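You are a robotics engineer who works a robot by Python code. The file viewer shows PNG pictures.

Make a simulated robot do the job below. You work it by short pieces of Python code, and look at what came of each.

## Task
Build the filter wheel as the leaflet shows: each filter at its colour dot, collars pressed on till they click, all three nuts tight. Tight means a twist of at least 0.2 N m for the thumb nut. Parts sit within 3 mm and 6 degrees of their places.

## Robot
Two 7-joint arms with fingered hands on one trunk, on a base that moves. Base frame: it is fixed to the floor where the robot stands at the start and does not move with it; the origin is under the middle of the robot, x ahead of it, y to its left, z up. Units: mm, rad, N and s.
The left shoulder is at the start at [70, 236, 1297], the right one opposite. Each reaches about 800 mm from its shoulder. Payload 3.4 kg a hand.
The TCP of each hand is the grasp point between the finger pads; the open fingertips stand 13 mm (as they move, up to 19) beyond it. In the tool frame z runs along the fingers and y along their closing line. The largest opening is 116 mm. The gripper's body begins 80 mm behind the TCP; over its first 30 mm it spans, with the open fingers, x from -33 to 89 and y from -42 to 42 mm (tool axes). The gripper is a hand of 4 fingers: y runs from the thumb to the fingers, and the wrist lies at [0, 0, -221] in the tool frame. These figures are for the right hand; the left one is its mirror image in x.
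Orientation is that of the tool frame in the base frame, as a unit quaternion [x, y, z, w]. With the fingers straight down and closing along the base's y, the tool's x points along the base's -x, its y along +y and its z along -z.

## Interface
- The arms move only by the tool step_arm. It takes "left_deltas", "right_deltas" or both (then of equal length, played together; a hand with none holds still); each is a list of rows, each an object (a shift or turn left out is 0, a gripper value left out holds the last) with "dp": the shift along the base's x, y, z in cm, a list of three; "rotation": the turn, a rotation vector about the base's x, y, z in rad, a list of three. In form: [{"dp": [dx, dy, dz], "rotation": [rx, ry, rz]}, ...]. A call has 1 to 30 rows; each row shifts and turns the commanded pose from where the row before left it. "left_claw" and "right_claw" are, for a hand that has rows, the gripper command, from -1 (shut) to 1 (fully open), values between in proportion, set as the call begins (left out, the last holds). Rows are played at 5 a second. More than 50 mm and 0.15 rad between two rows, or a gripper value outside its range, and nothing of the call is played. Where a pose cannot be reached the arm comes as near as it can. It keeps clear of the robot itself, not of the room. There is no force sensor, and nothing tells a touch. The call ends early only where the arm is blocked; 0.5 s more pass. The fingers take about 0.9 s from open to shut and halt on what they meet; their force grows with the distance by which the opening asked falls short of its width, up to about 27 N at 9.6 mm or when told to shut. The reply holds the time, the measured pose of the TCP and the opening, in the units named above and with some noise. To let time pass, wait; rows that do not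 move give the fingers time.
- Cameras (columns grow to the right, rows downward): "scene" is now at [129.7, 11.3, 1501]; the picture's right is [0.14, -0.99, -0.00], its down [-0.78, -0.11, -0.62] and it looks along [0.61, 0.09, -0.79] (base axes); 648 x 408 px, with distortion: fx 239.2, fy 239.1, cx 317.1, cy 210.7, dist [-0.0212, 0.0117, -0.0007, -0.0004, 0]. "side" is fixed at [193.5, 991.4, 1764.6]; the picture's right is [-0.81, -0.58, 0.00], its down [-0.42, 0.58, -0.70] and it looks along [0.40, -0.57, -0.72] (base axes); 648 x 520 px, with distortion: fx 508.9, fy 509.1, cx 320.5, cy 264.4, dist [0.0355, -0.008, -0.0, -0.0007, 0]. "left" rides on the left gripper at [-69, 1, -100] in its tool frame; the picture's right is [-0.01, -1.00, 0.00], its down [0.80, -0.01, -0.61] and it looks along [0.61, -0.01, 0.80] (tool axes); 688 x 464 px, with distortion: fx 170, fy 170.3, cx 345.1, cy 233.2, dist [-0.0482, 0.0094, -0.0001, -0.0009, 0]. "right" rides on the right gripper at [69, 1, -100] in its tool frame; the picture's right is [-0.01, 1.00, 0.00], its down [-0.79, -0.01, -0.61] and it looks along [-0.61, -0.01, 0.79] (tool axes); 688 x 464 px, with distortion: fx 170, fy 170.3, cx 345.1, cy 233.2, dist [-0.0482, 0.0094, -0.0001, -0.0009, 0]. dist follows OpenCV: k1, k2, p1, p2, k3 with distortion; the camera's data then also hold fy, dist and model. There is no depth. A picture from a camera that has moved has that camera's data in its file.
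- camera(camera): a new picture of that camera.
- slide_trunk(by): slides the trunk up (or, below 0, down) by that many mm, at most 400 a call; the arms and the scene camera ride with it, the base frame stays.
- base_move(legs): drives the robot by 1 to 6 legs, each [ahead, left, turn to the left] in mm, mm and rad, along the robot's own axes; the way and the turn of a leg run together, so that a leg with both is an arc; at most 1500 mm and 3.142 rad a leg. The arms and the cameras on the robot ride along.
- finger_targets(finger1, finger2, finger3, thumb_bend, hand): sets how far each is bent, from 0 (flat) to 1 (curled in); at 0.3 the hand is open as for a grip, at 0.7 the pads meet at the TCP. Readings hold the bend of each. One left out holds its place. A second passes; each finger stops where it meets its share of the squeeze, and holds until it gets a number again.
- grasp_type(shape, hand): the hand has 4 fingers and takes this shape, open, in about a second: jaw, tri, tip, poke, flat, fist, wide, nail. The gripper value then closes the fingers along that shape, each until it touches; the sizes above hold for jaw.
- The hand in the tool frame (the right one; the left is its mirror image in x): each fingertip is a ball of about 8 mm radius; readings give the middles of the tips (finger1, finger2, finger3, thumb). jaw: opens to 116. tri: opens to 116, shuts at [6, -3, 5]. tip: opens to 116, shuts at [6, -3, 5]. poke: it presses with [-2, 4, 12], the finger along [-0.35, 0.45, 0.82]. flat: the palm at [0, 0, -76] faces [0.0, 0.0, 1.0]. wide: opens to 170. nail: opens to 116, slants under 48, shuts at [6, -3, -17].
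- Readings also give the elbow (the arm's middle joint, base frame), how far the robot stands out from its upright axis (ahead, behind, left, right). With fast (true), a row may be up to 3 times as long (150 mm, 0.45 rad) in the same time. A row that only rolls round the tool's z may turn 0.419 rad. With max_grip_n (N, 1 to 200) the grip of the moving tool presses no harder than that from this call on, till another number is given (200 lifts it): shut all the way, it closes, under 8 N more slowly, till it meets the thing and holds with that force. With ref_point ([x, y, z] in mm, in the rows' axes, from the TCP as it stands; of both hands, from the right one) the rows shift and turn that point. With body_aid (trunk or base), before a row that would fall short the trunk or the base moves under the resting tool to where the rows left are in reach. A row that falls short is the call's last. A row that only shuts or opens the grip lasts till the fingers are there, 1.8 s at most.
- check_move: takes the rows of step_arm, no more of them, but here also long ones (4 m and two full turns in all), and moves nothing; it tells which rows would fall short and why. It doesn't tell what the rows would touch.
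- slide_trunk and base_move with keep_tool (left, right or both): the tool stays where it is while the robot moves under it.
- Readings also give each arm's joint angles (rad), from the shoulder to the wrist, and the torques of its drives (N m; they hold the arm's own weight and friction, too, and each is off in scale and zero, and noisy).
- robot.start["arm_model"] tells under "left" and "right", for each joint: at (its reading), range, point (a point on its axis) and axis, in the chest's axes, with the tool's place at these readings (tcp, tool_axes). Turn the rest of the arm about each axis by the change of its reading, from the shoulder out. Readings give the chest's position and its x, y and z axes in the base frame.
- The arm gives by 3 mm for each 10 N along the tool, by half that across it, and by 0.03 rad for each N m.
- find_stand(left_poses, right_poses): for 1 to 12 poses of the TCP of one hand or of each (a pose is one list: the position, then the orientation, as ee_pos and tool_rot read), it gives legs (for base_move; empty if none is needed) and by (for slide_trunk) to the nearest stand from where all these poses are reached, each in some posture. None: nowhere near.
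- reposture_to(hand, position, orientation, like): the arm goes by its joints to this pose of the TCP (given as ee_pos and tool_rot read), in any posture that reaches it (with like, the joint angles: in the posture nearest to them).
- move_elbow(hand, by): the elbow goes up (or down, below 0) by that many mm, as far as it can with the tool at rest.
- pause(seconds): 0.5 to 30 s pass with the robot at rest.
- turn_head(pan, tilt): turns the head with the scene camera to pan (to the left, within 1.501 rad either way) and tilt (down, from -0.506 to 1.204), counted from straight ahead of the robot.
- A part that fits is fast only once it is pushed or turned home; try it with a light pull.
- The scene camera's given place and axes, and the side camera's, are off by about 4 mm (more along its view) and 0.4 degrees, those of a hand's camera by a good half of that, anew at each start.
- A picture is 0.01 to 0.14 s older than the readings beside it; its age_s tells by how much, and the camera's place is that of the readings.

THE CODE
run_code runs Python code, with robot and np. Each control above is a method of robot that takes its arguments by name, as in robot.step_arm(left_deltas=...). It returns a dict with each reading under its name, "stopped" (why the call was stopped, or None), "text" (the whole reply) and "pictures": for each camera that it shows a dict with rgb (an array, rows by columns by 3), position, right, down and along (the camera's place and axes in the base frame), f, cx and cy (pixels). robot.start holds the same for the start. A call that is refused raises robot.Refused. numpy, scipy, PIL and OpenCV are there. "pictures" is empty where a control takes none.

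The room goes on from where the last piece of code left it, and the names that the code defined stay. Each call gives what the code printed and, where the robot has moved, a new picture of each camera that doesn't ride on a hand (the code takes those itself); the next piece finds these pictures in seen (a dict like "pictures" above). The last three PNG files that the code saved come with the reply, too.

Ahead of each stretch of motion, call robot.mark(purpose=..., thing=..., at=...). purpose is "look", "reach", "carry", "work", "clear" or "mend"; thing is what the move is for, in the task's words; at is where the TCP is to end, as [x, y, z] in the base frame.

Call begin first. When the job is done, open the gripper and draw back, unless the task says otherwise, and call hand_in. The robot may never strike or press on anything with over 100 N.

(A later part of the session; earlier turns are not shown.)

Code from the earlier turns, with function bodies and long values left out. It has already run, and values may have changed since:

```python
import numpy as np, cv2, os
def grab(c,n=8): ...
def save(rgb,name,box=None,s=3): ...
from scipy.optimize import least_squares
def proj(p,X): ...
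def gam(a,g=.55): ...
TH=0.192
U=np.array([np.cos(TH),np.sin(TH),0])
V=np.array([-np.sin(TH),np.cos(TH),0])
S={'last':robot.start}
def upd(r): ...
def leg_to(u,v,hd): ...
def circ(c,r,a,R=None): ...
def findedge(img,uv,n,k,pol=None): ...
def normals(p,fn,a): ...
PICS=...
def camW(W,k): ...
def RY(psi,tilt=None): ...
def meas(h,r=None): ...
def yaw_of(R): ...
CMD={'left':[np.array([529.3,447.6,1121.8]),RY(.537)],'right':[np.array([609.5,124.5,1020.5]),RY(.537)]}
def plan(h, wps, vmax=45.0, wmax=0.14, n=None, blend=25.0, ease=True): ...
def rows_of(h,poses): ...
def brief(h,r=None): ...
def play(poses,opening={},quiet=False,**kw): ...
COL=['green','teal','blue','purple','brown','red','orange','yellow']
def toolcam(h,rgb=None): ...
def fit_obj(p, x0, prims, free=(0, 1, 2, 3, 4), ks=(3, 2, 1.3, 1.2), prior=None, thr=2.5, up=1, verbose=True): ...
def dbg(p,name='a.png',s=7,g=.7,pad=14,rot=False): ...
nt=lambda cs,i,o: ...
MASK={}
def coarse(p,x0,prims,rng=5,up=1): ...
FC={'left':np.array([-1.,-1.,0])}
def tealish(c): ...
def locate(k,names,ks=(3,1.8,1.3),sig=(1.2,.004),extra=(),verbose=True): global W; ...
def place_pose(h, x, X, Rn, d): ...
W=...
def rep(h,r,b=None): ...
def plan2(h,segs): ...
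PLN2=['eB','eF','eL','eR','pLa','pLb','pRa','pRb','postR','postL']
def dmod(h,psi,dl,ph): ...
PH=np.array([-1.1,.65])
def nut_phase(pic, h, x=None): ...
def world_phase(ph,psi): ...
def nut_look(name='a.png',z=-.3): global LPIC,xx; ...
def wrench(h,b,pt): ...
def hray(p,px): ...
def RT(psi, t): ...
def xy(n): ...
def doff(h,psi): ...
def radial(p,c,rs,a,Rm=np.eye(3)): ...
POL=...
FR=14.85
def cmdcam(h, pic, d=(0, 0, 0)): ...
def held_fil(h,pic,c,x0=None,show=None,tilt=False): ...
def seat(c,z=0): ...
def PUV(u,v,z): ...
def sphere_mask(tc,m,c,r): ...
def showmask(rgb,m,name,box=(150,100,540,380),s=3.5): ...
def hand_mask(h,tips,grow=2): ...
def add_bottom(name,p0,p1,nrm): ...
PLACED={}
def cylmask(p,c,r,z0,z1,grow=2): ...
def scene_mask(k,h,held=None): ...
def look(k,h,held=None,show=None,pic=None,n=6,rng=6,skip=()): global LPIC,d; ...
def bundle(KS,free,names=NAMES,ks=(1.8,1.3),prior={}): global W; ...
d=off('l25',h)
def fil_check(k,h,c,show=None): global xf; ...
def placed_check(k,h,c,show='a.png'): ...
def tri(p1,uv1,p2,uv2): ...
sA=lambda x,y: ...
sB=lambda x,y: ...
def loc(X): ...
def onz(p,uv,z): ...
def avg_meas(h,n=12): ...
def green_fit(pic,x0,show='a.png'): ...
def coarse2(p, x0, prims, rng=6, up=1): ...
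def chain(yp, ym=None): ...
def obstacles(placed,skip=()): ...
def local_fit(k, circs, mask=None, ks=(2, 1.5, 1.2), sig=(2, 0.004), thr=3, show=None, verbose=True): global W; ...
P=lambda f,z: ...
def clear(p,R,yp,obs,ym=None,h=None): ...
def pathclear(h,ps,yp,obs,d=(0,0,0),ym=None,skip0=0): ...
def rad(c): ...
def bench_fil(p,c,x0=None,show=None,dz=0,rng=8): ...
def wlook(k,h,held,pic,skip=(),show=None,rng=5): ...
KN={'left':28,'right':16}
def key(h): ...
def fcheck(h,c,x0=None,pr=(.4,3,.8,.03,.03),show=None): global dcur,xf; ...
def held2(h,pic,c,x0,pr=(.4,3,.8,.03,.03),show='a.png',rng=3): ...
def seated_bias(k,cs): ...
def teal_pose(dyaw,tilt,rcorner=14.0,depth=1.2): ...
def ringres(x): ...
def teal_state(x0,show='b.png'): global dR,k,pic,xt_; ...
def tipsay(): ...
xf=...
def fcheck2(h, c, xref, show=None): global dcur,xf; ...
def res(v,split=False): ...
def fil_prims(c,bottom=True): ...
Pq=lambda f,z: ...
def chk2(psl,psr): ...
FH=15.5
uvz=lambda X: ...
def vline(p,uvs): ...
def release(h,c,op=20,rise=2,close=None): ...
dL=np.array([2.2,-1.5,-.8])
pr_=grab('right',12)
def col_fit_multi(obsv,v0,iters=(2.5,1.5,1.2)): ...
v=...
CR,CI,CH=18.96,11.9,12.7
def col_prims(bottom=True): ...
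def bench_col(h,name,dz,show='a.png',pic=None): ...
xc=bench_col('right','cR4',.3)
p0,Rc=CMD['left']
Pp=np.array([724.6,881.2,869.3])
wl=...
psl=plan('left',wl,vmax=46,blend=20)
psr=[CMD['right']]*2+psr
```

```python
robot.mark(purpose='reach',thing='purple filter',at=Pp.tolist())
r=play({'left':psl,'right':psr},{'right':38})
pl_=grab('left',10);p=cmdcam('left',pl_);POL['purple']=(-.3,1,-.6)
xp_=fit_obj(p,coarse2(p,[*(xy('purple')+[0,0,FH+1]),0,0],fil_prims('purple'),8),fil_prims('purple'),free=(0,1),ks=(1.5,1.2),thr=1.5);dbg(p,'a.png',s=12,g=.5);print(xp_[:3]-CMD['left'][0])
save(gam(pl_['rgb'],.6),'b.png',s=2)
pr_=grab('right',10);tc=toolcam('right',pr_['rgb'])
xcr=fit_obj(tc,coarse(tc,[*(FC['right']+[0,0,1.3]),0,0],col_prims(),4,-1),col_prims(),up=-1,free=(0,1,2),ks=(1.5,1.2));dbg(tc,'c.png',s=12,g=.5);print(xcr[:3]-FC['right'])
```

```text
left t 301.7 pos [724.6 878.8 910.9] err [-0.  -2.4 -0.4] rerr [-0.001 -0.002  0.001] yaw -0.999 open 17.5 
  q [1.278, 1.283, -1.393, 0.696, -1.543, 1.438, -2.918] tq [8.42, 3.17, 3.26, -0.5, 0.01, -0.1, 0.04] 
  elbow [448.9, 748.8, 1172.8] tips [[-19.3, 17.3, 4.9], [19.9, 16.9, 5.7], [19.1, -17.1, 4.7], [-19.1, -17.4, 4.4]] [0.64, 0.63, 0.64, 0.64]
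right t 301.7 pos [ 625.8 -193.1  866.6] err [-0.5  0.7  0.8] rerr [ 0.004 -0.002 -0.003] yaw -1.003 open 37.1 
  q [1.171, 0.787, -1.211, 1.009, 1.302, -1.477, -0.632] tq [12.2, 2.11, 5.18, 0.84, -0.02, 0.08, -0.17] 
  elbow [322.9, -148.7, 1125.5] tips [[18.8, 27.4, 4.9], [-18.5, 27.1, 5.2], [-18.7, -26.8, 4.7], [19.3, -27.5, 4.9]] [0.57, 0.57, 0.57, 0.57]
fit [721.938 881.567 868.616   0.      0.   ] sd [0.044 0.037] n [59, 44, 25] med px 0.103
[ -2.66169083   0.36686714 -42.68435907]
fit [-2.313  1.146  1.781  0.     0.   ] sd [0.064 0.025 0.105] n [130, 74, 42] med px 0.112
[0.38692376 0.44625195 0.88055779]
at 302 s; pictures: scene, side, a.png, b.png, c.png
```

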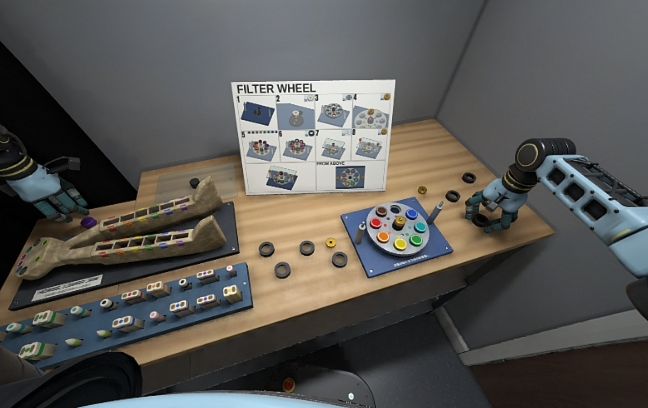

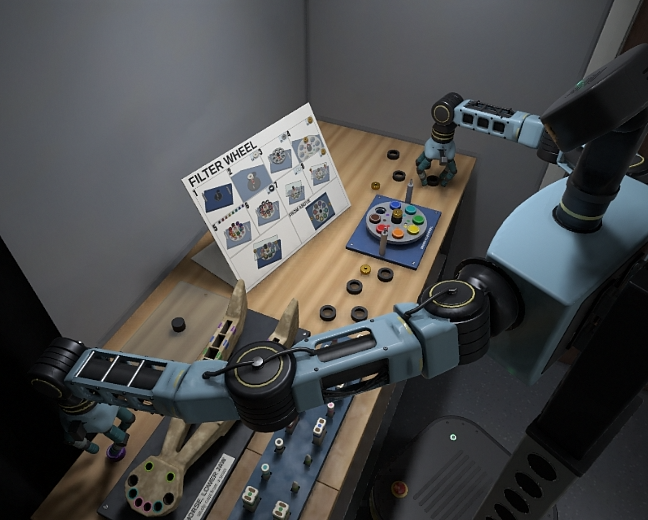

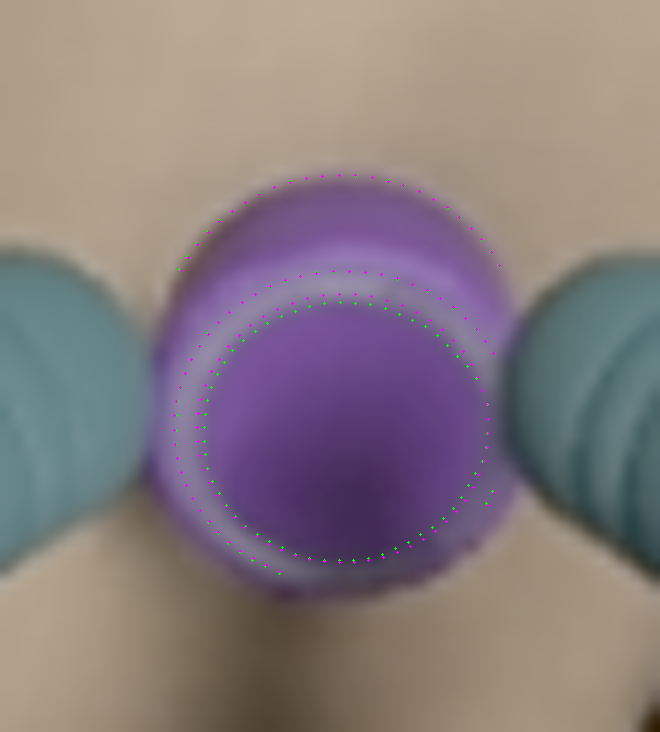

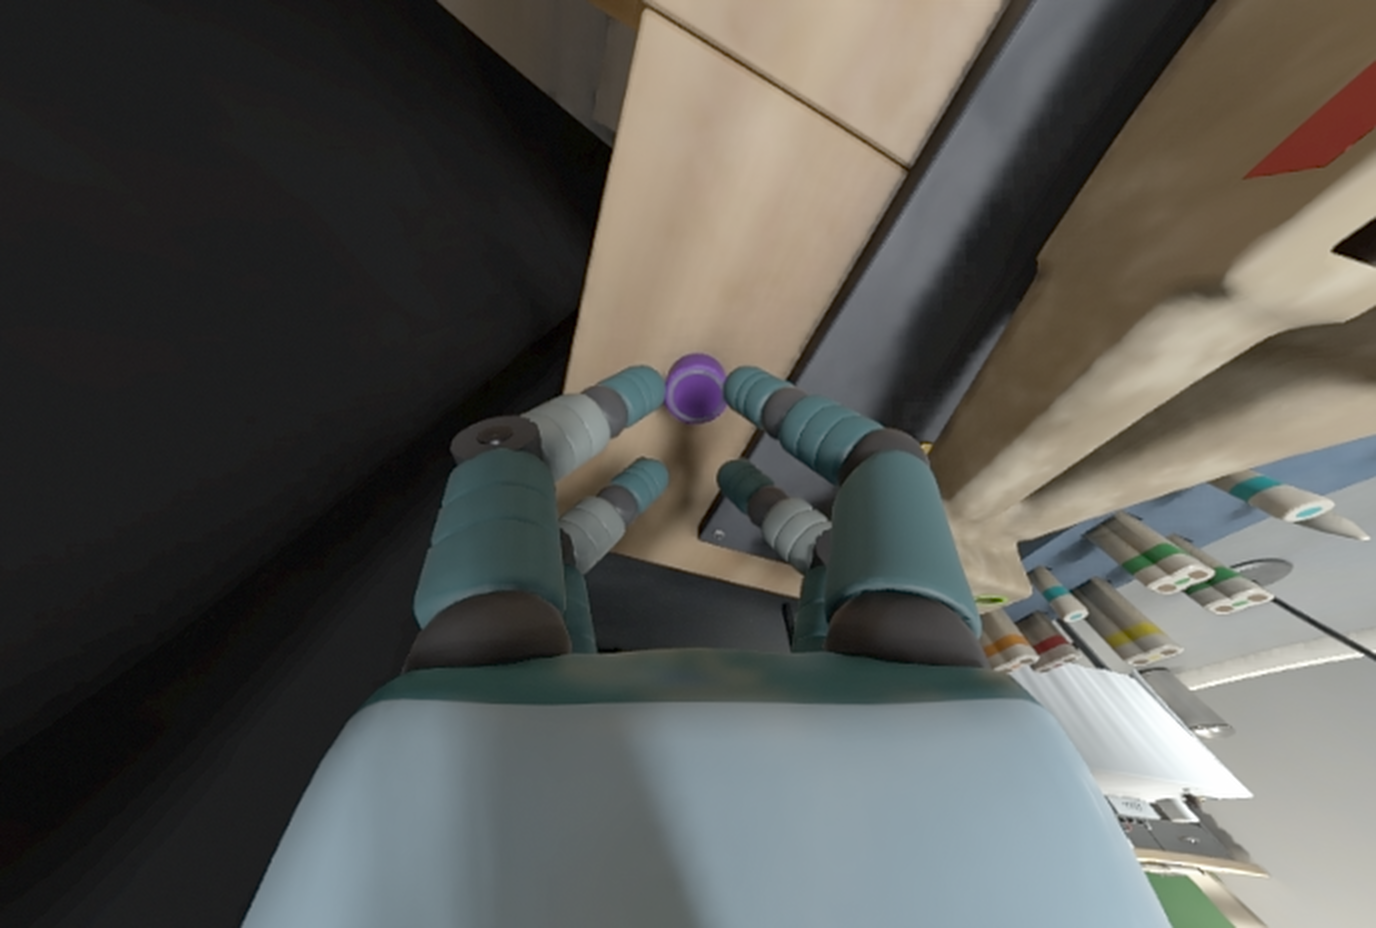

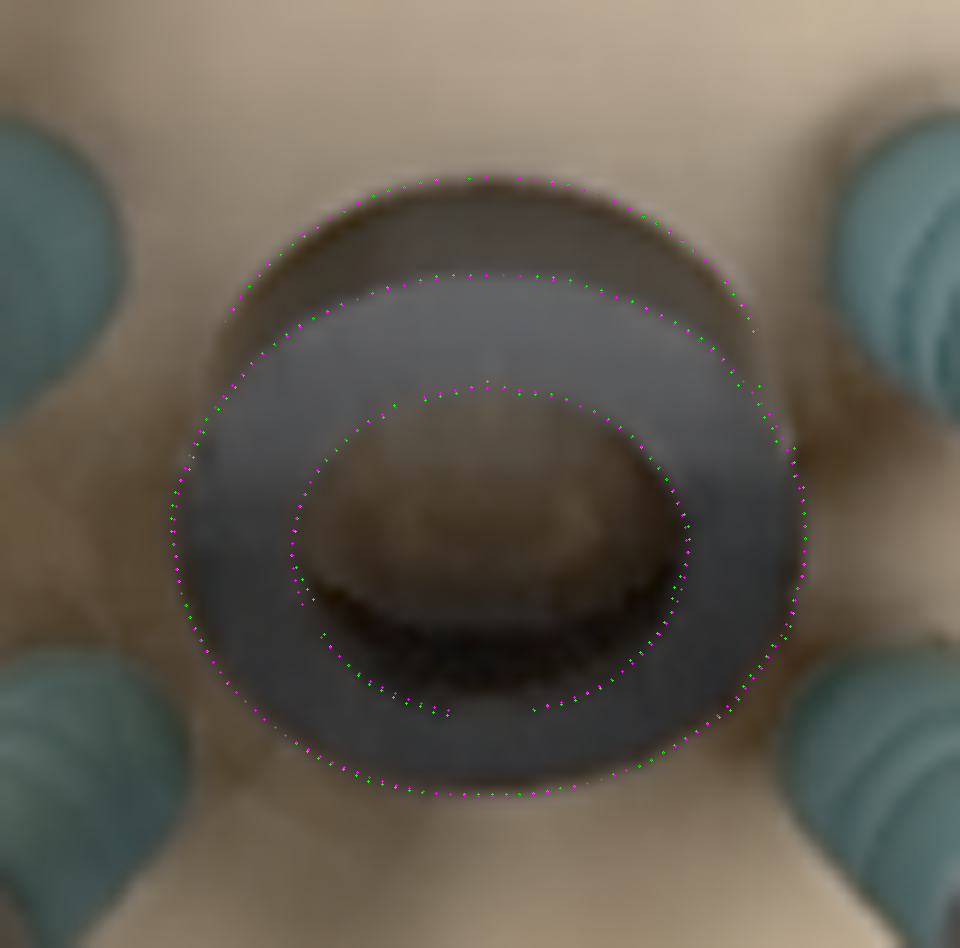

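```python
psl=plan('left',[(np.array([722.1,881.4,869.2]),RY(-.94))],vmax=10)
r=play({'left':psl,'right':[CMD['right']]*6},{'left':24,'right':0},max_grip_n=5)
p0,Rc=CMD['right']
r=play({'left':[CMD['left']]*7,'right':[CMD['right']]*2+[(p0+[0,0,z],Rc) for z in(6,16,28,38,42)]},{'left':0},max_grip_n=5)
pl_=grab('left',10);xfl=held2('left',pl_,'purple',[-1.5,-1,0,0,0],show='a.png',rng=4)
def held_col(h,x0,show='c.png',pic=None,free=(0,1,2,3,4),verbose=True):
    pic=grab(h,10) if pic is None else pic;tc=toolcam(h,pic['rgb'])
    x=fit_obj(tc,coarse(tc,x0,col_prims(),3,-1),col_prims(),up=-1,free=free,ks=(1.5,1.2,1.1),prior=(2,2,1,.03,.03),thr=2,verbose=verbose)
    if show: dbg(tc,show,s=12,g=.5)
    return x
xcr=held_col('right',xcr);print(xcr[:3]-FC['right'])
```

```text
left t 303.4 pos [722.4 878.8 867.6] err [ 0.3 -2.6 -1.6] rerr [-0.003 -0.001 -0.003] yaw -0.943 open 22.7 
  q [1.168, 1.239, -1.396, 0.635, -1.475, 1.342, -2.892] tq [8.58, 4.36, 3.1, -0.82, 0.1, -0.11, -0.02] 
  elbow [456.6, 742.5, 1155.8] tips [[-18.5, 20.0, 5.0], [19.3, 20.2, 4.8], [19.1, -19.7, 4.9], [-18.8, -20.1, 5.3]] [0.62, 0.62, 0.62, 0.62]
right t 303.4 pos [ 626.1 -193.   866.6] err [-0.2  0.8  0.8] rerr [ 0.004 -0.002 -0.003] yaw -1.003 open 13.9 
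  q [1.171, 0.785, -1.211, 1.009, 1.302, -1.477, -0.632] tq [11.65, 2.81, 4.95, 0.83, 0.05, 0.07, -0.15] 
  elbow [322.9, -148.7, 1125.5] tips [[19.0, 15.8, 5.5], [-19.4, 16.6, 5.1], [-18.2, -16.2, 4.6], [20.2, -14.3, 4.5]] [0.64, 0.64, 0.65, 0.65]
left t 306.1 pos [722.6 878.6 867.5] err [ 0.5 -2.8 -1.7] rerr [-0.003 -0.001 -0.003] yaw -0.943 open 2.8 
  q [1.166, 1.237, -1.396, 0.634, -1.475, 1.342, -2.894] tq [8.99, 5.05, 2.91, -0.52, 0.03, -0.03, 0.01] 
  elbow [456.6, 742.5, 1155.8] tips [[-19.1, 7.3, 2.7], [18.2, 7.2, 2.6], [18.9, -6.9, 3.0], [-18.5, -5.4, 4.3]] [0.71, 0.71, 0.71, 0.73]
right t 306.1 pos [ 626.1 -194.2  907.2] err [-0.2 -0.4 -0.6] rerr [ 0.004 -0.002 -0.003] yaw -1.003 open 14.0 
  q [1.227, 0.82, -1.183, 1.073, 1.307, -1.567, -0.609] tq [12.11, 2.75, 5.5, 0.91, 0.09, -0.05, -0.13] 
  elbow [318.9, -153.3, 1137.3] tips [[19.0, 15.8, 5.5], [-19.4, 16.6, 5.1], [-18.2, -16.2, 4.6], [20.2, -14.3, 4.5]] [0.65, 0.64, 0.65, 0.65]
fit [-1.71  -1.548 -0.594 -0.006 -0.002] sd [0.177 0.032 0.269 0.007 0.007] n [78, 35] med px 0.092
fit [-1.808  1.027  1.706  0.02   0.004] sd [0.093 0.032 0.159 0.007 0.004] n [67, 78, 17] med px 0.128
[0.89191899 0.32712736 0.80614923]
at 306 s; pictures: scene, side, a.png, c.png
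```

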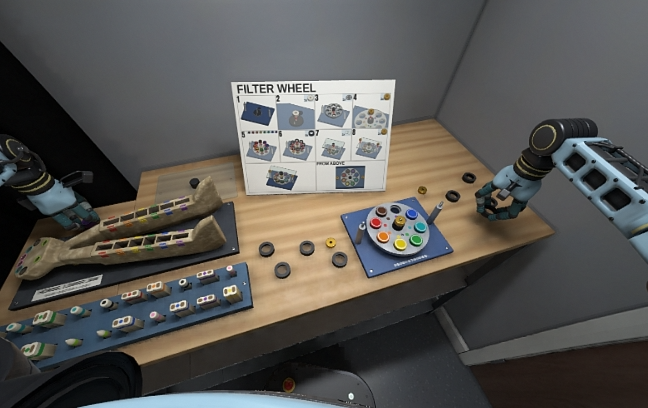

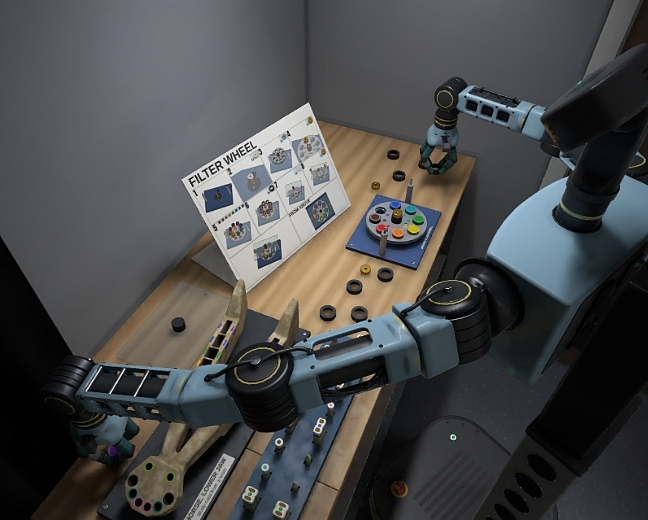

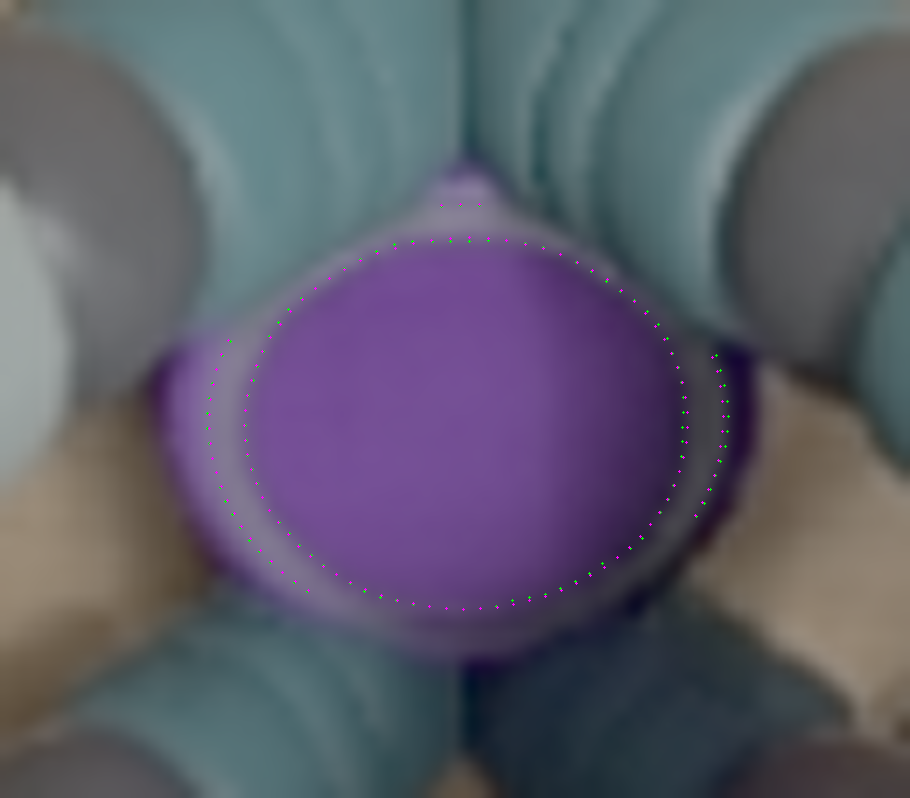

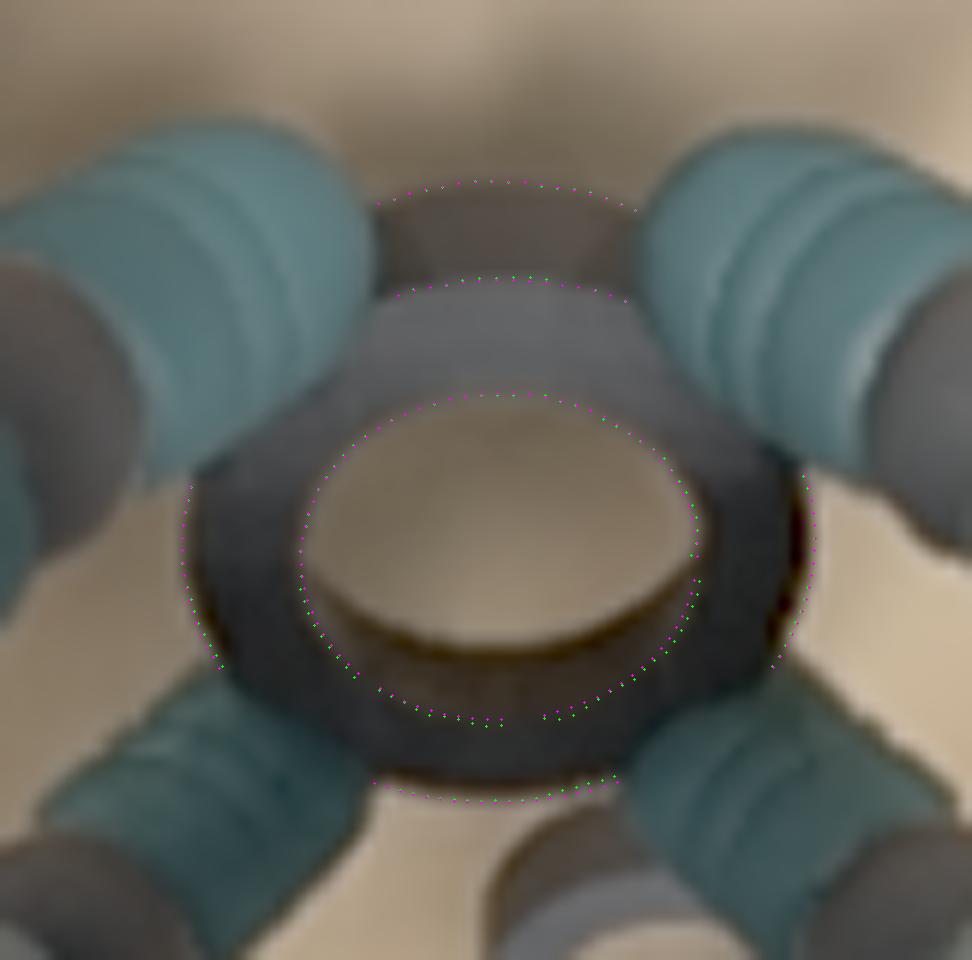

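```python
def arc_extent(lg):
    x,y,hd=S['last']['robot x, y, heading'];out=[]
    for i in range(101):
        out.append(np.array([x,y,0])@U+125*np.cos(hd-TH)+107*abs(np.sin(hd-TH))+105)
        x+=(lg[0]*np.cos(hd)-lg[1]*np.sin(hd))/100;y+=(lg[0]*np.sin(hd)+lg[1]*np.cos(hd))/100;hd+=lg[2]/100
    return np.array(out[::10]).round()
for tgt in((250,115,0),(245,115,0),(240,115,0)): lg=leg_to(*tgt);print(np.round(lg,2),arc_extent(lg))
p0,Rc=CMD['left'];psiP=rad('purple')+np.pi
wl=[(p0+[-3,-2,75],Rc),(PUV(815,660,1020),RY(-.75)),(PUV(700,400,1050),RY(.6),[0,0,1.35]),(PUV(660,190,1030),RY(1.75),[0,0,1.15]),(PUV(665,60,1000),RY(2.5),[0,0,.75])]
psl=plan2('left',[([(p0+[0,0,8],Rc)],dict(vmax=8,ease=False)),(wl,dict(vmax=42,wmax=.143,blend=18))]);print(len(psl),min(pathclear('left',psl,9,obstacles(PLACED),dL)))
print([(np.array([p_@U,p_@V,p_[2]]).round(),round(yaw_of(R_),2)) for p_,R_ in psl])
print(robot.check_move(left_deltas=rows_of('left',psl[:30]))['text'][:300])
```

```text
[  68.28 -154.87    0.44] [481. 479. 477. 476. 475. 475. 475. 475. 476. 478. 480.]
[  63.36 -155.96    0.44] [481. 478. 476. 474. 473. 472. 472. 472. 472. 473. 475.]
[  58.44 -157.06    0.44] [481. 478. 475. 473. 471. 470. 469. 468. 468. 469. 470.]
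30 (47.5, 'studL')
[(array([877., 727., 877.]), np.float64(-0.94)), (array([876., 727., 896.]), np.float64(-0.94)), (array([873., 725., 936.]), np.float64(-0.94)), (array([856., 706., 967.]), np.float64(-0.88)), (array([835., 683., 994.]), np.float64(-0.82)), (array([ 816.,  659., 1017.]), np.float64(-0.75)), (array([ 803.,  632., 1023.]), np.float64(-0.61)), (array([ 791.,  605., 1026.]), np.float64(-0.46)), (array([ 779.,  578., 1029.]), np.float64(-0.32)), (array([ 767.,  551., 1033.]), np.float64(-0.18)), (array([ 755.,  523., 1036.]), np.float64(-0.04)), (array([ 743.,  496., 1039.]), np.float64(0.1)), (array([ 731.,  469., 1042.]), np.float64(0.24)), (array([ 719.,  442., 1045.]), np.float64(0.38)), (array([ 706.,  415., 1048.]), np.float64(0.52)), (array([ 698.,  388., 1049.]), np.float64(0.66)), (array([ 693.,  362., 1046.]), np.float64(0.81)), (array([ 688.,  337., 1044.]), np.float64(0.95)), (array([ 683.,  311., 1042.]), np.float64(1.09)), (array([ 678.,  285., 1039.]), np.float64(1.23)), (array([ 673.,  259., 1037.]), np.float64(1.37)), (array([ 668.,  233., 1034.]), np.float64(1.51)), (array([ 663.,  208., 1032.]), np.float64(1.65)), (array([ 660.,  182., 1028.]), np.float64(1.79)), (array([ 661.,  158., 1023.]), np.float64(1.94)), (array([ 662.,  133., 1017.]), np.float64(2.08)), (array([ 663.,  109., 1011.]), np.float64(2.22)), (array([ 664.,   84., 1006.]), np.float64(2.36)), (array([ 665.,   67., 1002.]), np.float64(2.46)), (array([ 665.,   60., 1000.]), np.float64(2.5))]
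every row is in reach
left fingertips at the last pose, as now bent (base frame): [[622.0, 189.0, 995.0], [652.0, 166.0, 995.0], [661.0, 178.0, 995.0], [630.0, 200.0, 994.0]]
at 306 s; pictures: scene, side
```

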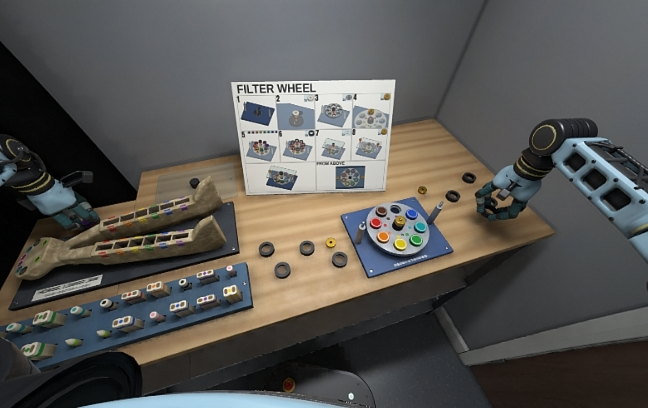

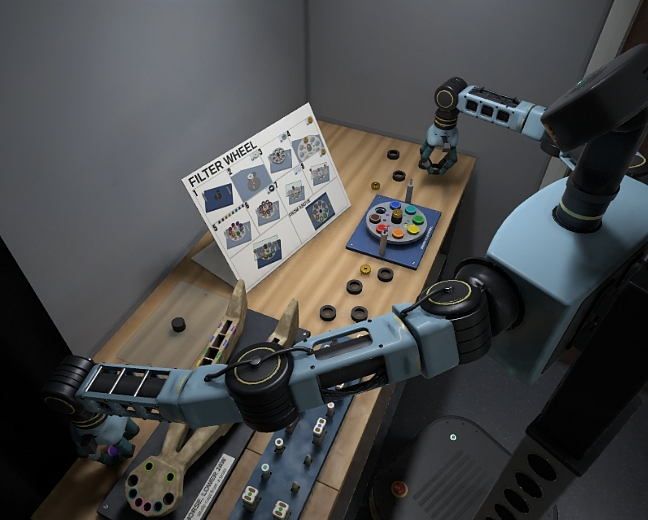

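```python
robot.mark(purpose='carry',thing='purple filter',at=seat('purple',13).tolist())
r=play({'left':psl})
pl_=grab('left',10);xfl2=held2('left',pl_,'purple',xfl,show='a.png',rng=3)
assert np.linalg.norm(xfl2[:3]-xfl[:3])<2.5
pre={h:meas(h)[0]-CMD[h][0] for h in CMD}
r=upd(robot.base_move(legs=[leg_to(250,115,0)],keep_tool='both'))
brief('left');brief('right');x_,y_,h_=r['robot x, y, heading'];print(np.array([x_,y_,0])@U,np.array([x_,y_,0])@V,h_-TH,np.array(r['right_elbow'])@V)
```

```text
left t 312.8 pos [639.7 181.6 998.4] err [-1.6 -4.2 -1.6] rerr [0.002 0.006 0.003] yaw 2.503 open 1.0 
  q [1.524, 0.159, -1.429, 1.318, -1.648, 1.688, 2.332] tq [14.29, -0.26, 5.5, 0.36, -0.04, -0.04, 0.02] 
  elbow [559.2, 476.6, 1190.4] tips [[-18.8, 6.6, 3.9], [18.2, 7.2, 2.6], [18.9, -6.9, 3.0], [-18.5, -5.4, 4.3]] [0.71, 0.71, 0.71, 0.71]
fit [-2.455 -1.413 -1.035 -0.014  0.03 ] sd [0.195 0.039 0.278 0.009 0.013] n [59, 51] med px 0.101
STOPPED: stopped in leg 1: the robot was blocked (the scanner: something stands in the base's way); the commanded pose is now the measured one
left t 318.8 pos [641.4 181.5 998.1] err [ 0.1 -4.3 -1.9] rerr [-0.001  0.003 -0.001] yaw 2.499 open 1.0 
  q [1.517, 0.127, -1.436, 1.471, -1.637, 1.688, 2.234] tq [13.85, -0.39, 5.58, 0.4, 0.01, -0.02, 0.02] 
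  elbow [533.0, 467.4, 1186.5] tips [[-18.8, 6.6, 3.9], [18.2, 7.2, 2.6], [18.9, -6.9, 3.0], [-18.5, -5.4, 4.3]] [0.71, 0.71, 0.71, 0.71]
right t 318.8 pos [ 624.9 -194.4  907.1] err [-1.4 -0.6 -0.7] rerr [ 0.004 -0.002  0.003] yaw -0.997 open 14.7 
  q [1.002, 1.454, -1.166, 1.838, 1.466, -1.429, -0.164] tq [6.5, 5.02, 6.41, 0.13, 0.05, 0.07, -0.12] 
  elbow [335.1, -288.1, 1178.2] tips [[17.7, 16.0, 3.5], [-19.4, 16.6, 5.1], [-19.4, -14.5, 3.9], [19.4, -13.4, 3.2]] [0.65, 0.64, 0.65, 0.66]
235.51950503089793 170.7960267395024 -0.166 -346.75066181694774
at 319 s; pictures: scene, side, a.png
```

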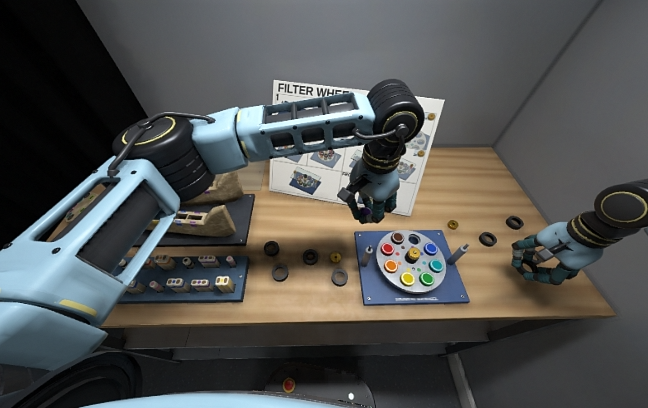

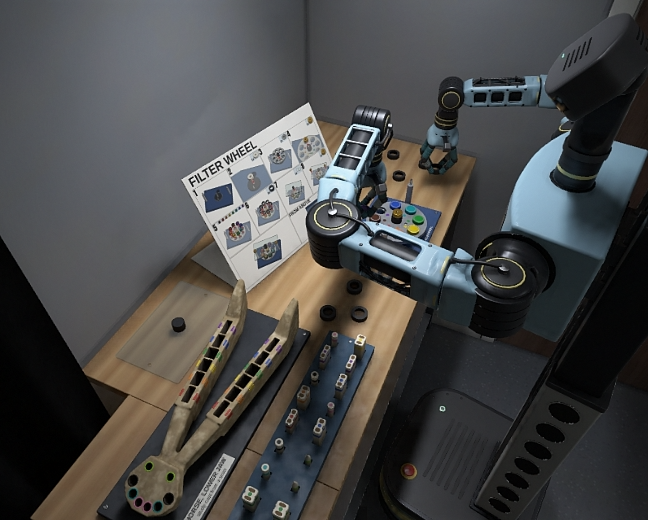

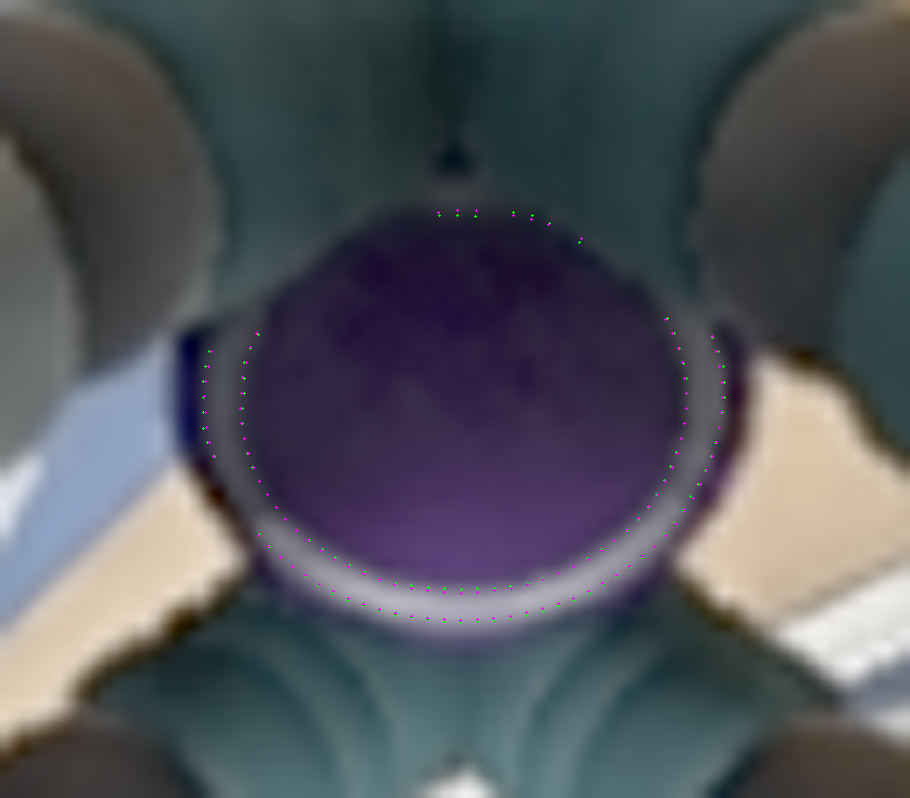

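```python
lg=leg_to(224,120,-.13);print(lg,arc_extent(lg))
r=upd(robot.base_move(legs=[lg],keep_tool='both'))
brief('left');brief('right');x_,y_,h_=r['robot x, y, heading'];print(np.array([x_,y_,0])@U,np.array([x_,y_,0])@V,h_-TH,np.array(r['right_elbow'])@V)
pic=grab('left',8);save(gam(pic['rgb'],.7),'a.png',s=2)
```

```text
[-3.9033873361873526, -51.942197797008, 0.036000000000000004] [481. 480. 478. 477. 475. 474. 472. 471. 470. 468. 467.]
left t 320.7 pos [641.2 181.6 998.1] err [-0.1 -4.2 -1.9] rerr [-0.004  0.001  0.001] yaw 2.501 open 1.0 
  q [1.51, 0.25, -1.429, 1.573, -1.63, 1.693, 2.18] tq [13.75, -0.75, 5.43, 0.11, 0.01, 0.02, 0.0] 
  elbow [517.5, 460.0, 1185.2] tips [[-18.8, 6.6, 3.9], [18.2, 7.2, 2.6], [18.9, -6.9, 3.0], [-18.5, -5.4, 4.3]] [0.71, 0.71, 0.71, 0.71]
right t 320.7 pos [ 625.7 -194.7  909. ] err [-0.6 -0.9  1.2] rerr [-0.    -0.     0.003] yaw -0.997 open 14.7 
  q [0.99, 1.442, -1.162, 1.955, 1.44, -1.44, 0.002] tq [5.8, 5.23, 6.2, -0.28, 0.13, 0.13, -0.15] 
  elbow [355.0, -332.2, 1174.1] tips [[17.7, 16.0, 3.5], [-19.4, 16.6, 5.1], [-19.4, -14.5, 3.9], [19.4, -13.4, 3.2]] [0.65, 0.64, 0.65, 0.66]
218.7007772473362 122.00893422783037 -0.126 -393.83767286539535
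at 321 s; pictures: scene, side, a.png
```

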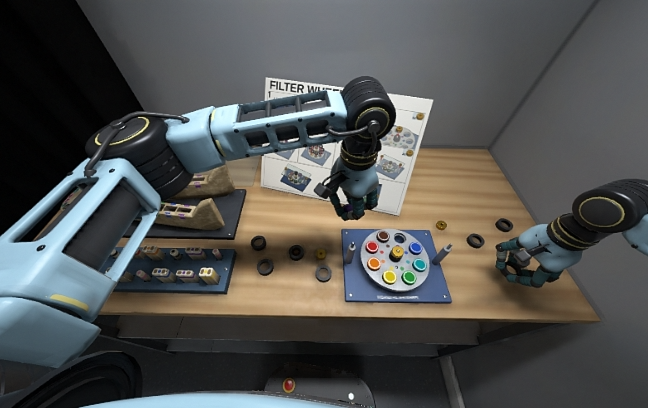

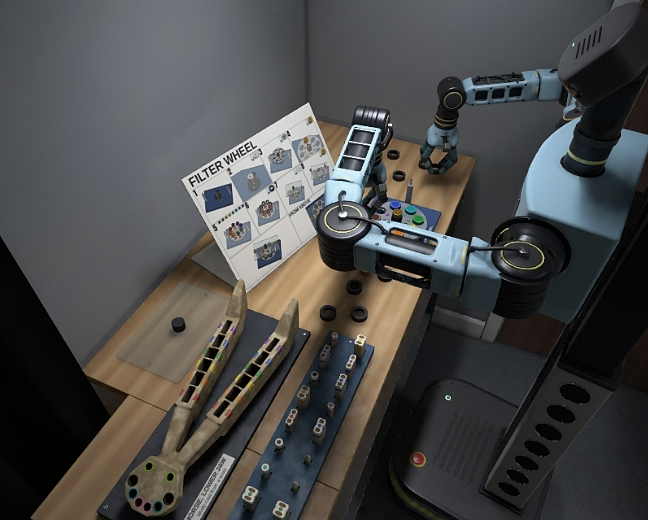

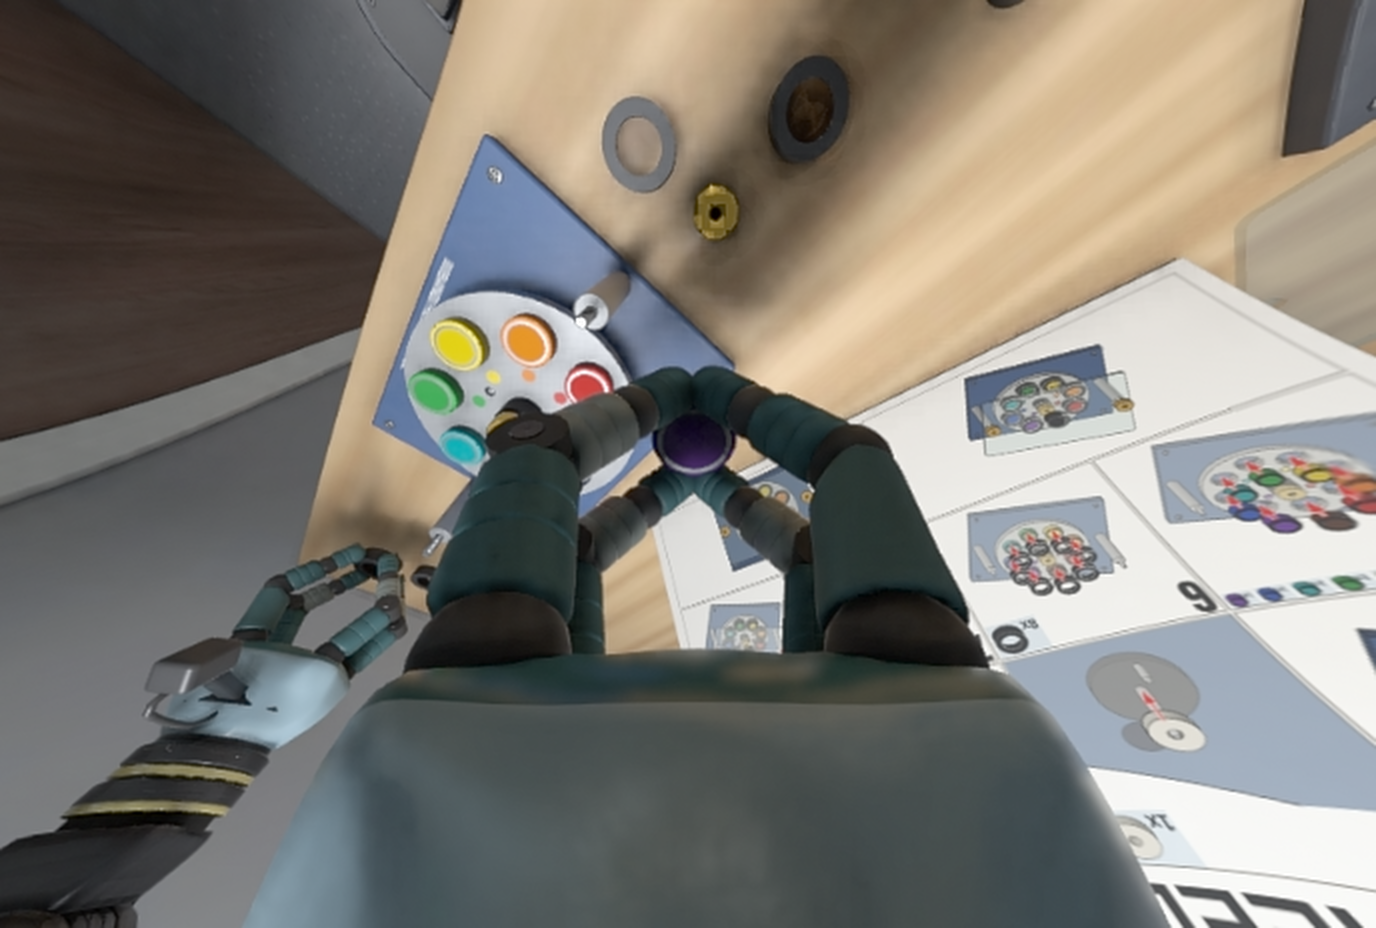

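```python
h='left';xfl2=held2('left',pic,'purple',xfl2,show=None,rng=2);k=key(h);look(k,h,(xfl2,FR,FH),pic=pic,rng=8);dL=d.copy()
xp0=np.array([-2.3,-1.42,-.85,0,0]);p0,Rc=CMD[h]
dLp=dL+dmod(h,psiP,[0,0],PH)-dmod(h,2.5,[0,0],PH)
tg,Rt=place_pose(h,xp0,seat('purple',FH+6),RY(psiP),dLp)
wl=[(tg+[-3,14,62],RY(psiP-.05)),(tg+[0,0,16],Rt),(tg,Rt)]
psl=plan(h,wl,vmax=32,blend=12);print(pathclear(h,psl,9,obstacles(PLACED),dLp))
t=robot.check_move(left_deltas=rows_of('left',psl+[(tg-[0,0,9],Rt)]))['text'];print(t[:300])
if t.startswith('every'):
    r=play({h:psl});pic=grab(h,12);xq=held2(h,pic,'purple',xp0,show='a.png',rng=2);o=fcheck2(h,'purple',xp0)
```

```text
fit [-2.432 -1.43  -1.036 -0.016  0.029] sd [0.104 0.037 0.143 0.007 0.009] n [57, 52] med px 0.104
l42 n [ 0.547   0.5453 -1.0444 -0.0013  0.0007  0.0011] sd [0.183  0.2046 0.198  0.0008 0.0007 0.0007] pts 297 rms 0.156
 tool in plate [ 54.54 114.92 136.78] true-cmd [ 2.67 -5.1  -0.48] rot [-0.0021  0.0003  0.0024]
[(41.5, 'studL'), (39.8, 'studL'), (46.9, 'studL'), (49.6, 'nut'), (38.2, 'nut'), (19.9, 'nut'), (13.8, 'blue'), (7.9, 'blue')]
every row is in reach
left fingertips at the last pose, as now bent (base frame): [[645.0, 44.0, 896.0], [682.0, 35.0, 897.0], [685.0, 49.0, 897.0], [648.0, 56.0, 896.0]]
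left t 323.5 pos [665.   47.7 909. ] err [-0.5 -1.5 -2.5] rerr [-0.004  0.002 -0.006] yaw 2.917 open 1.0 
  q [1.395, -0.307, -1.557, 0.867, -1.74, 1.506, 2.463] tq [13.06, -1.29, 3.89, 1.06, 0.02, 0.01, 0.02] 
  elbow [499.6, 308.8, 1150.7] tips [[-18.8, 6.6, 3.9], [18.7, 5.9, 3.6], [18.9, -6.9, 3.0], [-18.5, -5.4, 4.3]] [0.71, 0.71, 0.71, 0.71]
fit [-2.325 -1.47  -1.144 -0.03   0.004] sd [0.109 0.038 0.162 0.011 0.009] n [55, 31] med px 0.084
shift in grip [0.22 0.03]
l43 n [ 0.4223 -0.1874 -1.2673 -0.0045 -0.0032 -0.0033] sd [0.048  0.0465 0.034  0.0004 0.0002 0.0002] pts 534 rms 0.238
 tool in plate [ 51.68 -21.78  46.65] true-cmd [ 2.4  -3.1  -2.08] rot [-0.0085 -0.0014 -0.0013]
l43 n [ 0.1134  0.1479 -1.0124 -0.0015 -0.0088  0.0071] sd [0.1332 0.1824 0.135  0.0018 0.0008 0.0009] pts 240 rms 0.124
 tool in plate [ 51.44 -22.65  46.46] true-cmd [ 2.33 -3.99 -2.27] rot [-0.0061  0.0011 -0.0129]
==> purple bottom [-0.58  0.65  4.2 ] top [-0.57  0.75 19.7 ]
at 324 s; pictures: scene, side, a.png
```

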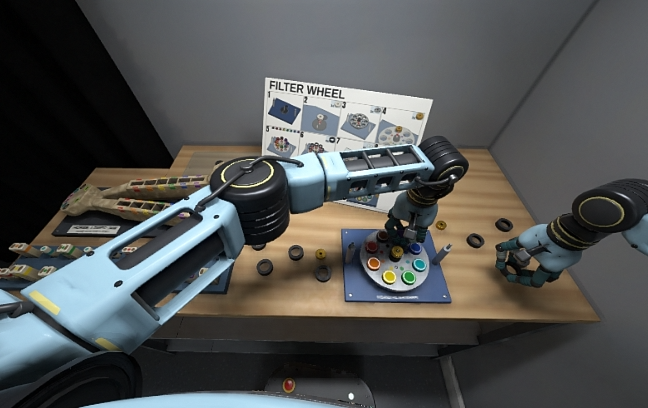

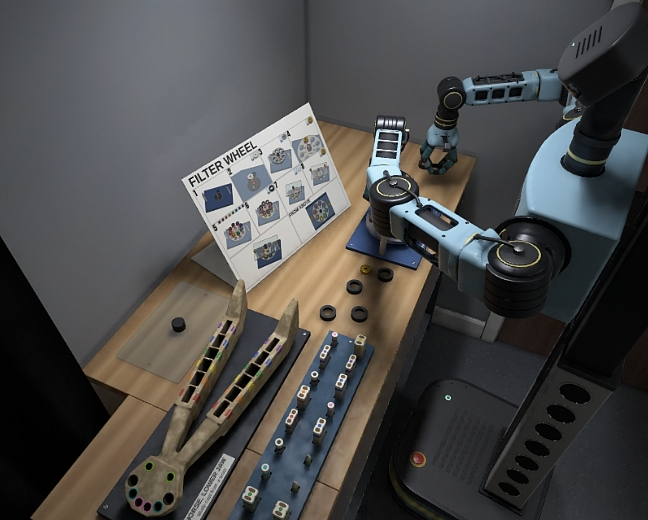

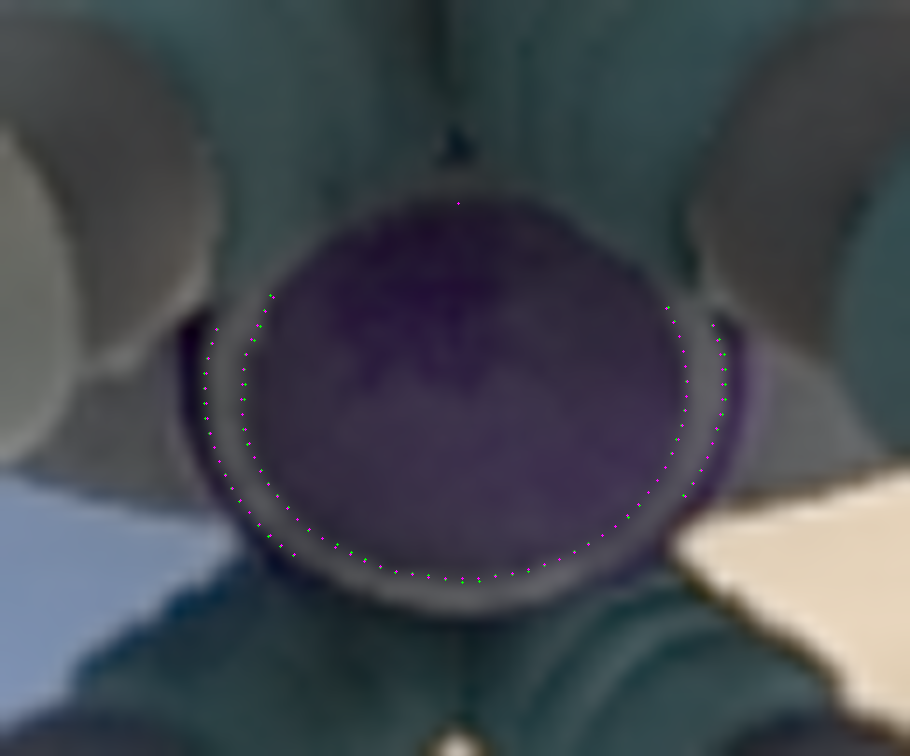

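```python
k='l%d'%KN['left'];th0=W['wheel_th']
names=PLN2+['bB','bF','bL','bR','rim','pinhole']+[f'dot_{c}' for c in COL]
E=locate(k,names,ks=(1.5,1.2),sig=(2,.008),extra=('wheel_th','wheel_x','wheel_y'));print(W['wheel_th']-th0,W['wheel_x'],W['wheel_y'])
xp0=np.array([-2.2,-1.45,-1.05,0,0]);o=fcheck2(h,'purple',xp0)
p0,Rc=CMD[h];far=-np.array([np.cos(psiP),np.sin(psiP),0]);c_=(-np.array([o[0],o[1],0])+.1*far)*.85
r=play({h:[(p0+c_+[0,0,-1.],Rc),(p0+c_+[0,0,-(o[2]-2.4)],Rc),(p0+c_+[0,0,-(o[2]-1.6)],Rc)]},quiet=True)
o=fcheck2(h,'purple',xp0)
```

```text
l43 n [ 0.0331  0.9299 -0.727   0.0055 -0.007   0.0041] sd [0.2251 0.1137 0.079  0.0009 0.0008 0.0005] pts 408 rms 0.217
0.003534376197901423 612.697287441093 57.20293069884702
shift in grip [-0.03  0.06]
l44 n [ 0.1433 -0.0609 -1.191  -0.0034 -0.0023 -0.0027] sd [0.0468 0.0463 0.034  0.0004 0.0002 0.0002] pts 534 rms 0.222
 tool in plate [ 51.65 -21.95  46.6 ] true-cmd [ 2.41 -3.27 -2.13] rot [-0.0073 -0.0006 -0.0013]
l44 n [-0.0011  0.1102 -1.0481 -0.0013 -0.0068  0.0043] sd [0.1331 0.1817 0.1344 0.0018 0.0008 0.0009] pts 240 rms 0.118
 tool in plate [ 51.41 -22.53  46.45] true-cmd [ 2.28 -3.88 -2.28] rot [-0.0062  0.0013 -0.0095]
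==> purple bottom [-0.74  0.68  4.39] top [-0.72  0.78 19.89]
shift in grip [-0.02  0.04]
l45 n [ 0.5918  0.3435 -0.7521 -0.0011  0.0003 -0.0009] sd [0.0449 0.0462 0.0337 0.0004 0.0002 0.0002] pts 532 rms 0.226
 tool in plate [ 52.48 -22.63  44.2 ] true-cmd [ 2.64 -3.17 -1.74] rot [-0.0065  0.0007 -0.0012]
l45 n [ 0.5231  0.4145 -0.7267 -0.0003 -0.0047  0.0056] sd [0.1245 0.1665 0.1276 0.0017 0.0008 0.0008] pts 247 rms 0.12
 tool in plate [ 52.22 -23.19  44.16] true-cmd [ 2.49 -3.77 -1.77] rot [-0.0063  0.0015 -0.0094]
==> purple bottom [0.2  0.21 2.11] top [ 0.22  0.31 17.61]
at 324 s; pictures: scene, side
```

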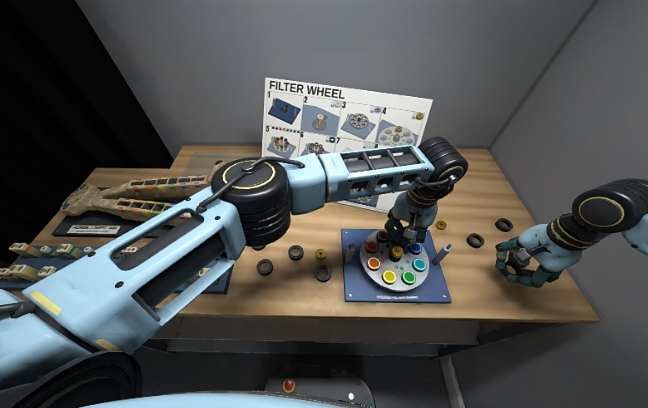

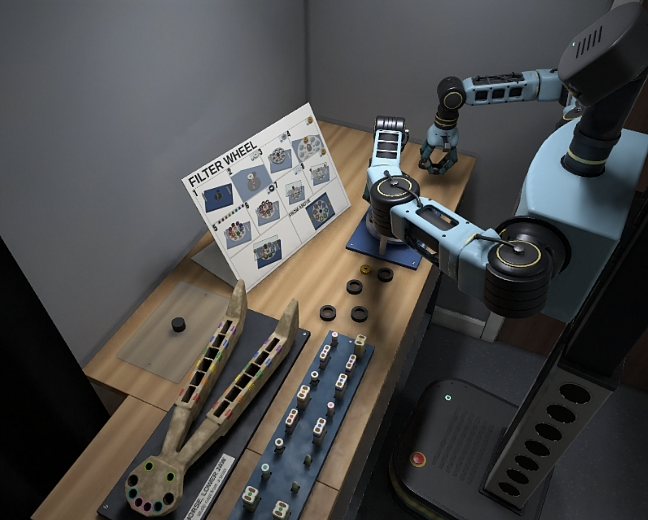

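```python
p0,Rc=CMD[h];b=np.array(S['last'][h+'_joint torques']);c_=np.array([-.05,-.1,0])
r=play({h:[(p0+c_+[0,0,-1.2],Rc),(p0+c_+[0,0,-2.6],Rc),(p0+c_+[0,0,-3.9],Rc),(p0+c_+[0,0,-4.9],Rc)]},quiet=True);rep(h,r,b)
o=fcheck2(h,'purple',xp0,'a.png')
if o[2]<-2 and np.abs(xf[:2]-xp0[:2]).max()<.2: release('left','purple',op=18,rise=3)
```

```text
t 325.5 open 1.0 tips [[-18.8, 6.6, 3.9], [18.7, 5.9, 3.6], [18.9, -6.9, 3.0], [-18.5, -5.4, 4.3]] [0.71, 0.71, 0.71, 0.71] [-0.1  0.1 -0.2]
shift in grip [-0.07  0.08]
l46 n [ 0.6181  0.349  -0.72   -0.0008 -0.0019 -0.0007] sd [0.0408 0.0448 0.0315 0.0004 0.0002 0.0002] pts 528 rms 0.229
 tool in plate [ 52.61 -22.94  39.45] true-cmd [ 2.87 -3.35 -1.59] rot [-0.0066  0.0011 -0.0011]
l46 n [ 0.4674  0.3478 -0.7128 -0.0004 -0.0066  0.0066] sd [0.1178 0.1752 0.127  0.0018 0.0008 0.0008] pts 253 rms 0.126
 tool in plate [ 52.32 -23.53  39.42] true-cmd [ 2.71 -3.98 -1.61] rot [-0.0058  0.0013 -0.0097]
==> purple bottom [ 0.31 -0.12 -2.63] top [ 0.33 -0.03 12.87]
t 327.4 open 17.7 tips [[-18.9, 16.8, 5.4], [18.6, 17.4, 4.8], [19.0, -17.3, 5.4], [-17.2, -16.7, 5.1]] [0.63, 0.64, 0.64, 0.64] 
l47 n [ 0.6469 -0.5162  0.1323  0.0001 -0.0015 -0.001 ] sd [0.0433 0.0459 0.0334 0.0004 0.0002 0.0002] pts 540 rms 0.234
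 tool in plate [ 52.66 -22.84  42.14] true-cmd [ 2.9  -3.24 -1.9 ] rot [-0.0063  0.0012 -0.0008]
l47 n [ 0.5417 -0.5633  0.0043 -0.0005 -0.0066  0.0064] sd [0.1241 0.1871 0.133  0.0019 0.0008 0.0008] pts 257 rms 0.12
 tool in plate [ 52.34 -23.43  42.25] true-cmd [ 2.71 -3.88 -1.79] rot [-0.0061  0.0006 -0.0098]
fit [667.881  44.875 899.83   -0.002   0.01 ] sd [0.169 0.044 0.287 0.007 0.008] n [75, 87] med px 0.105
==> purple top [ 0.46 -0.3   9.48] tilt [-0.002  0.01 ] on axis [-0.04 -0.18 10.31]
at 327 s; pictures: scene, side, a.png
```

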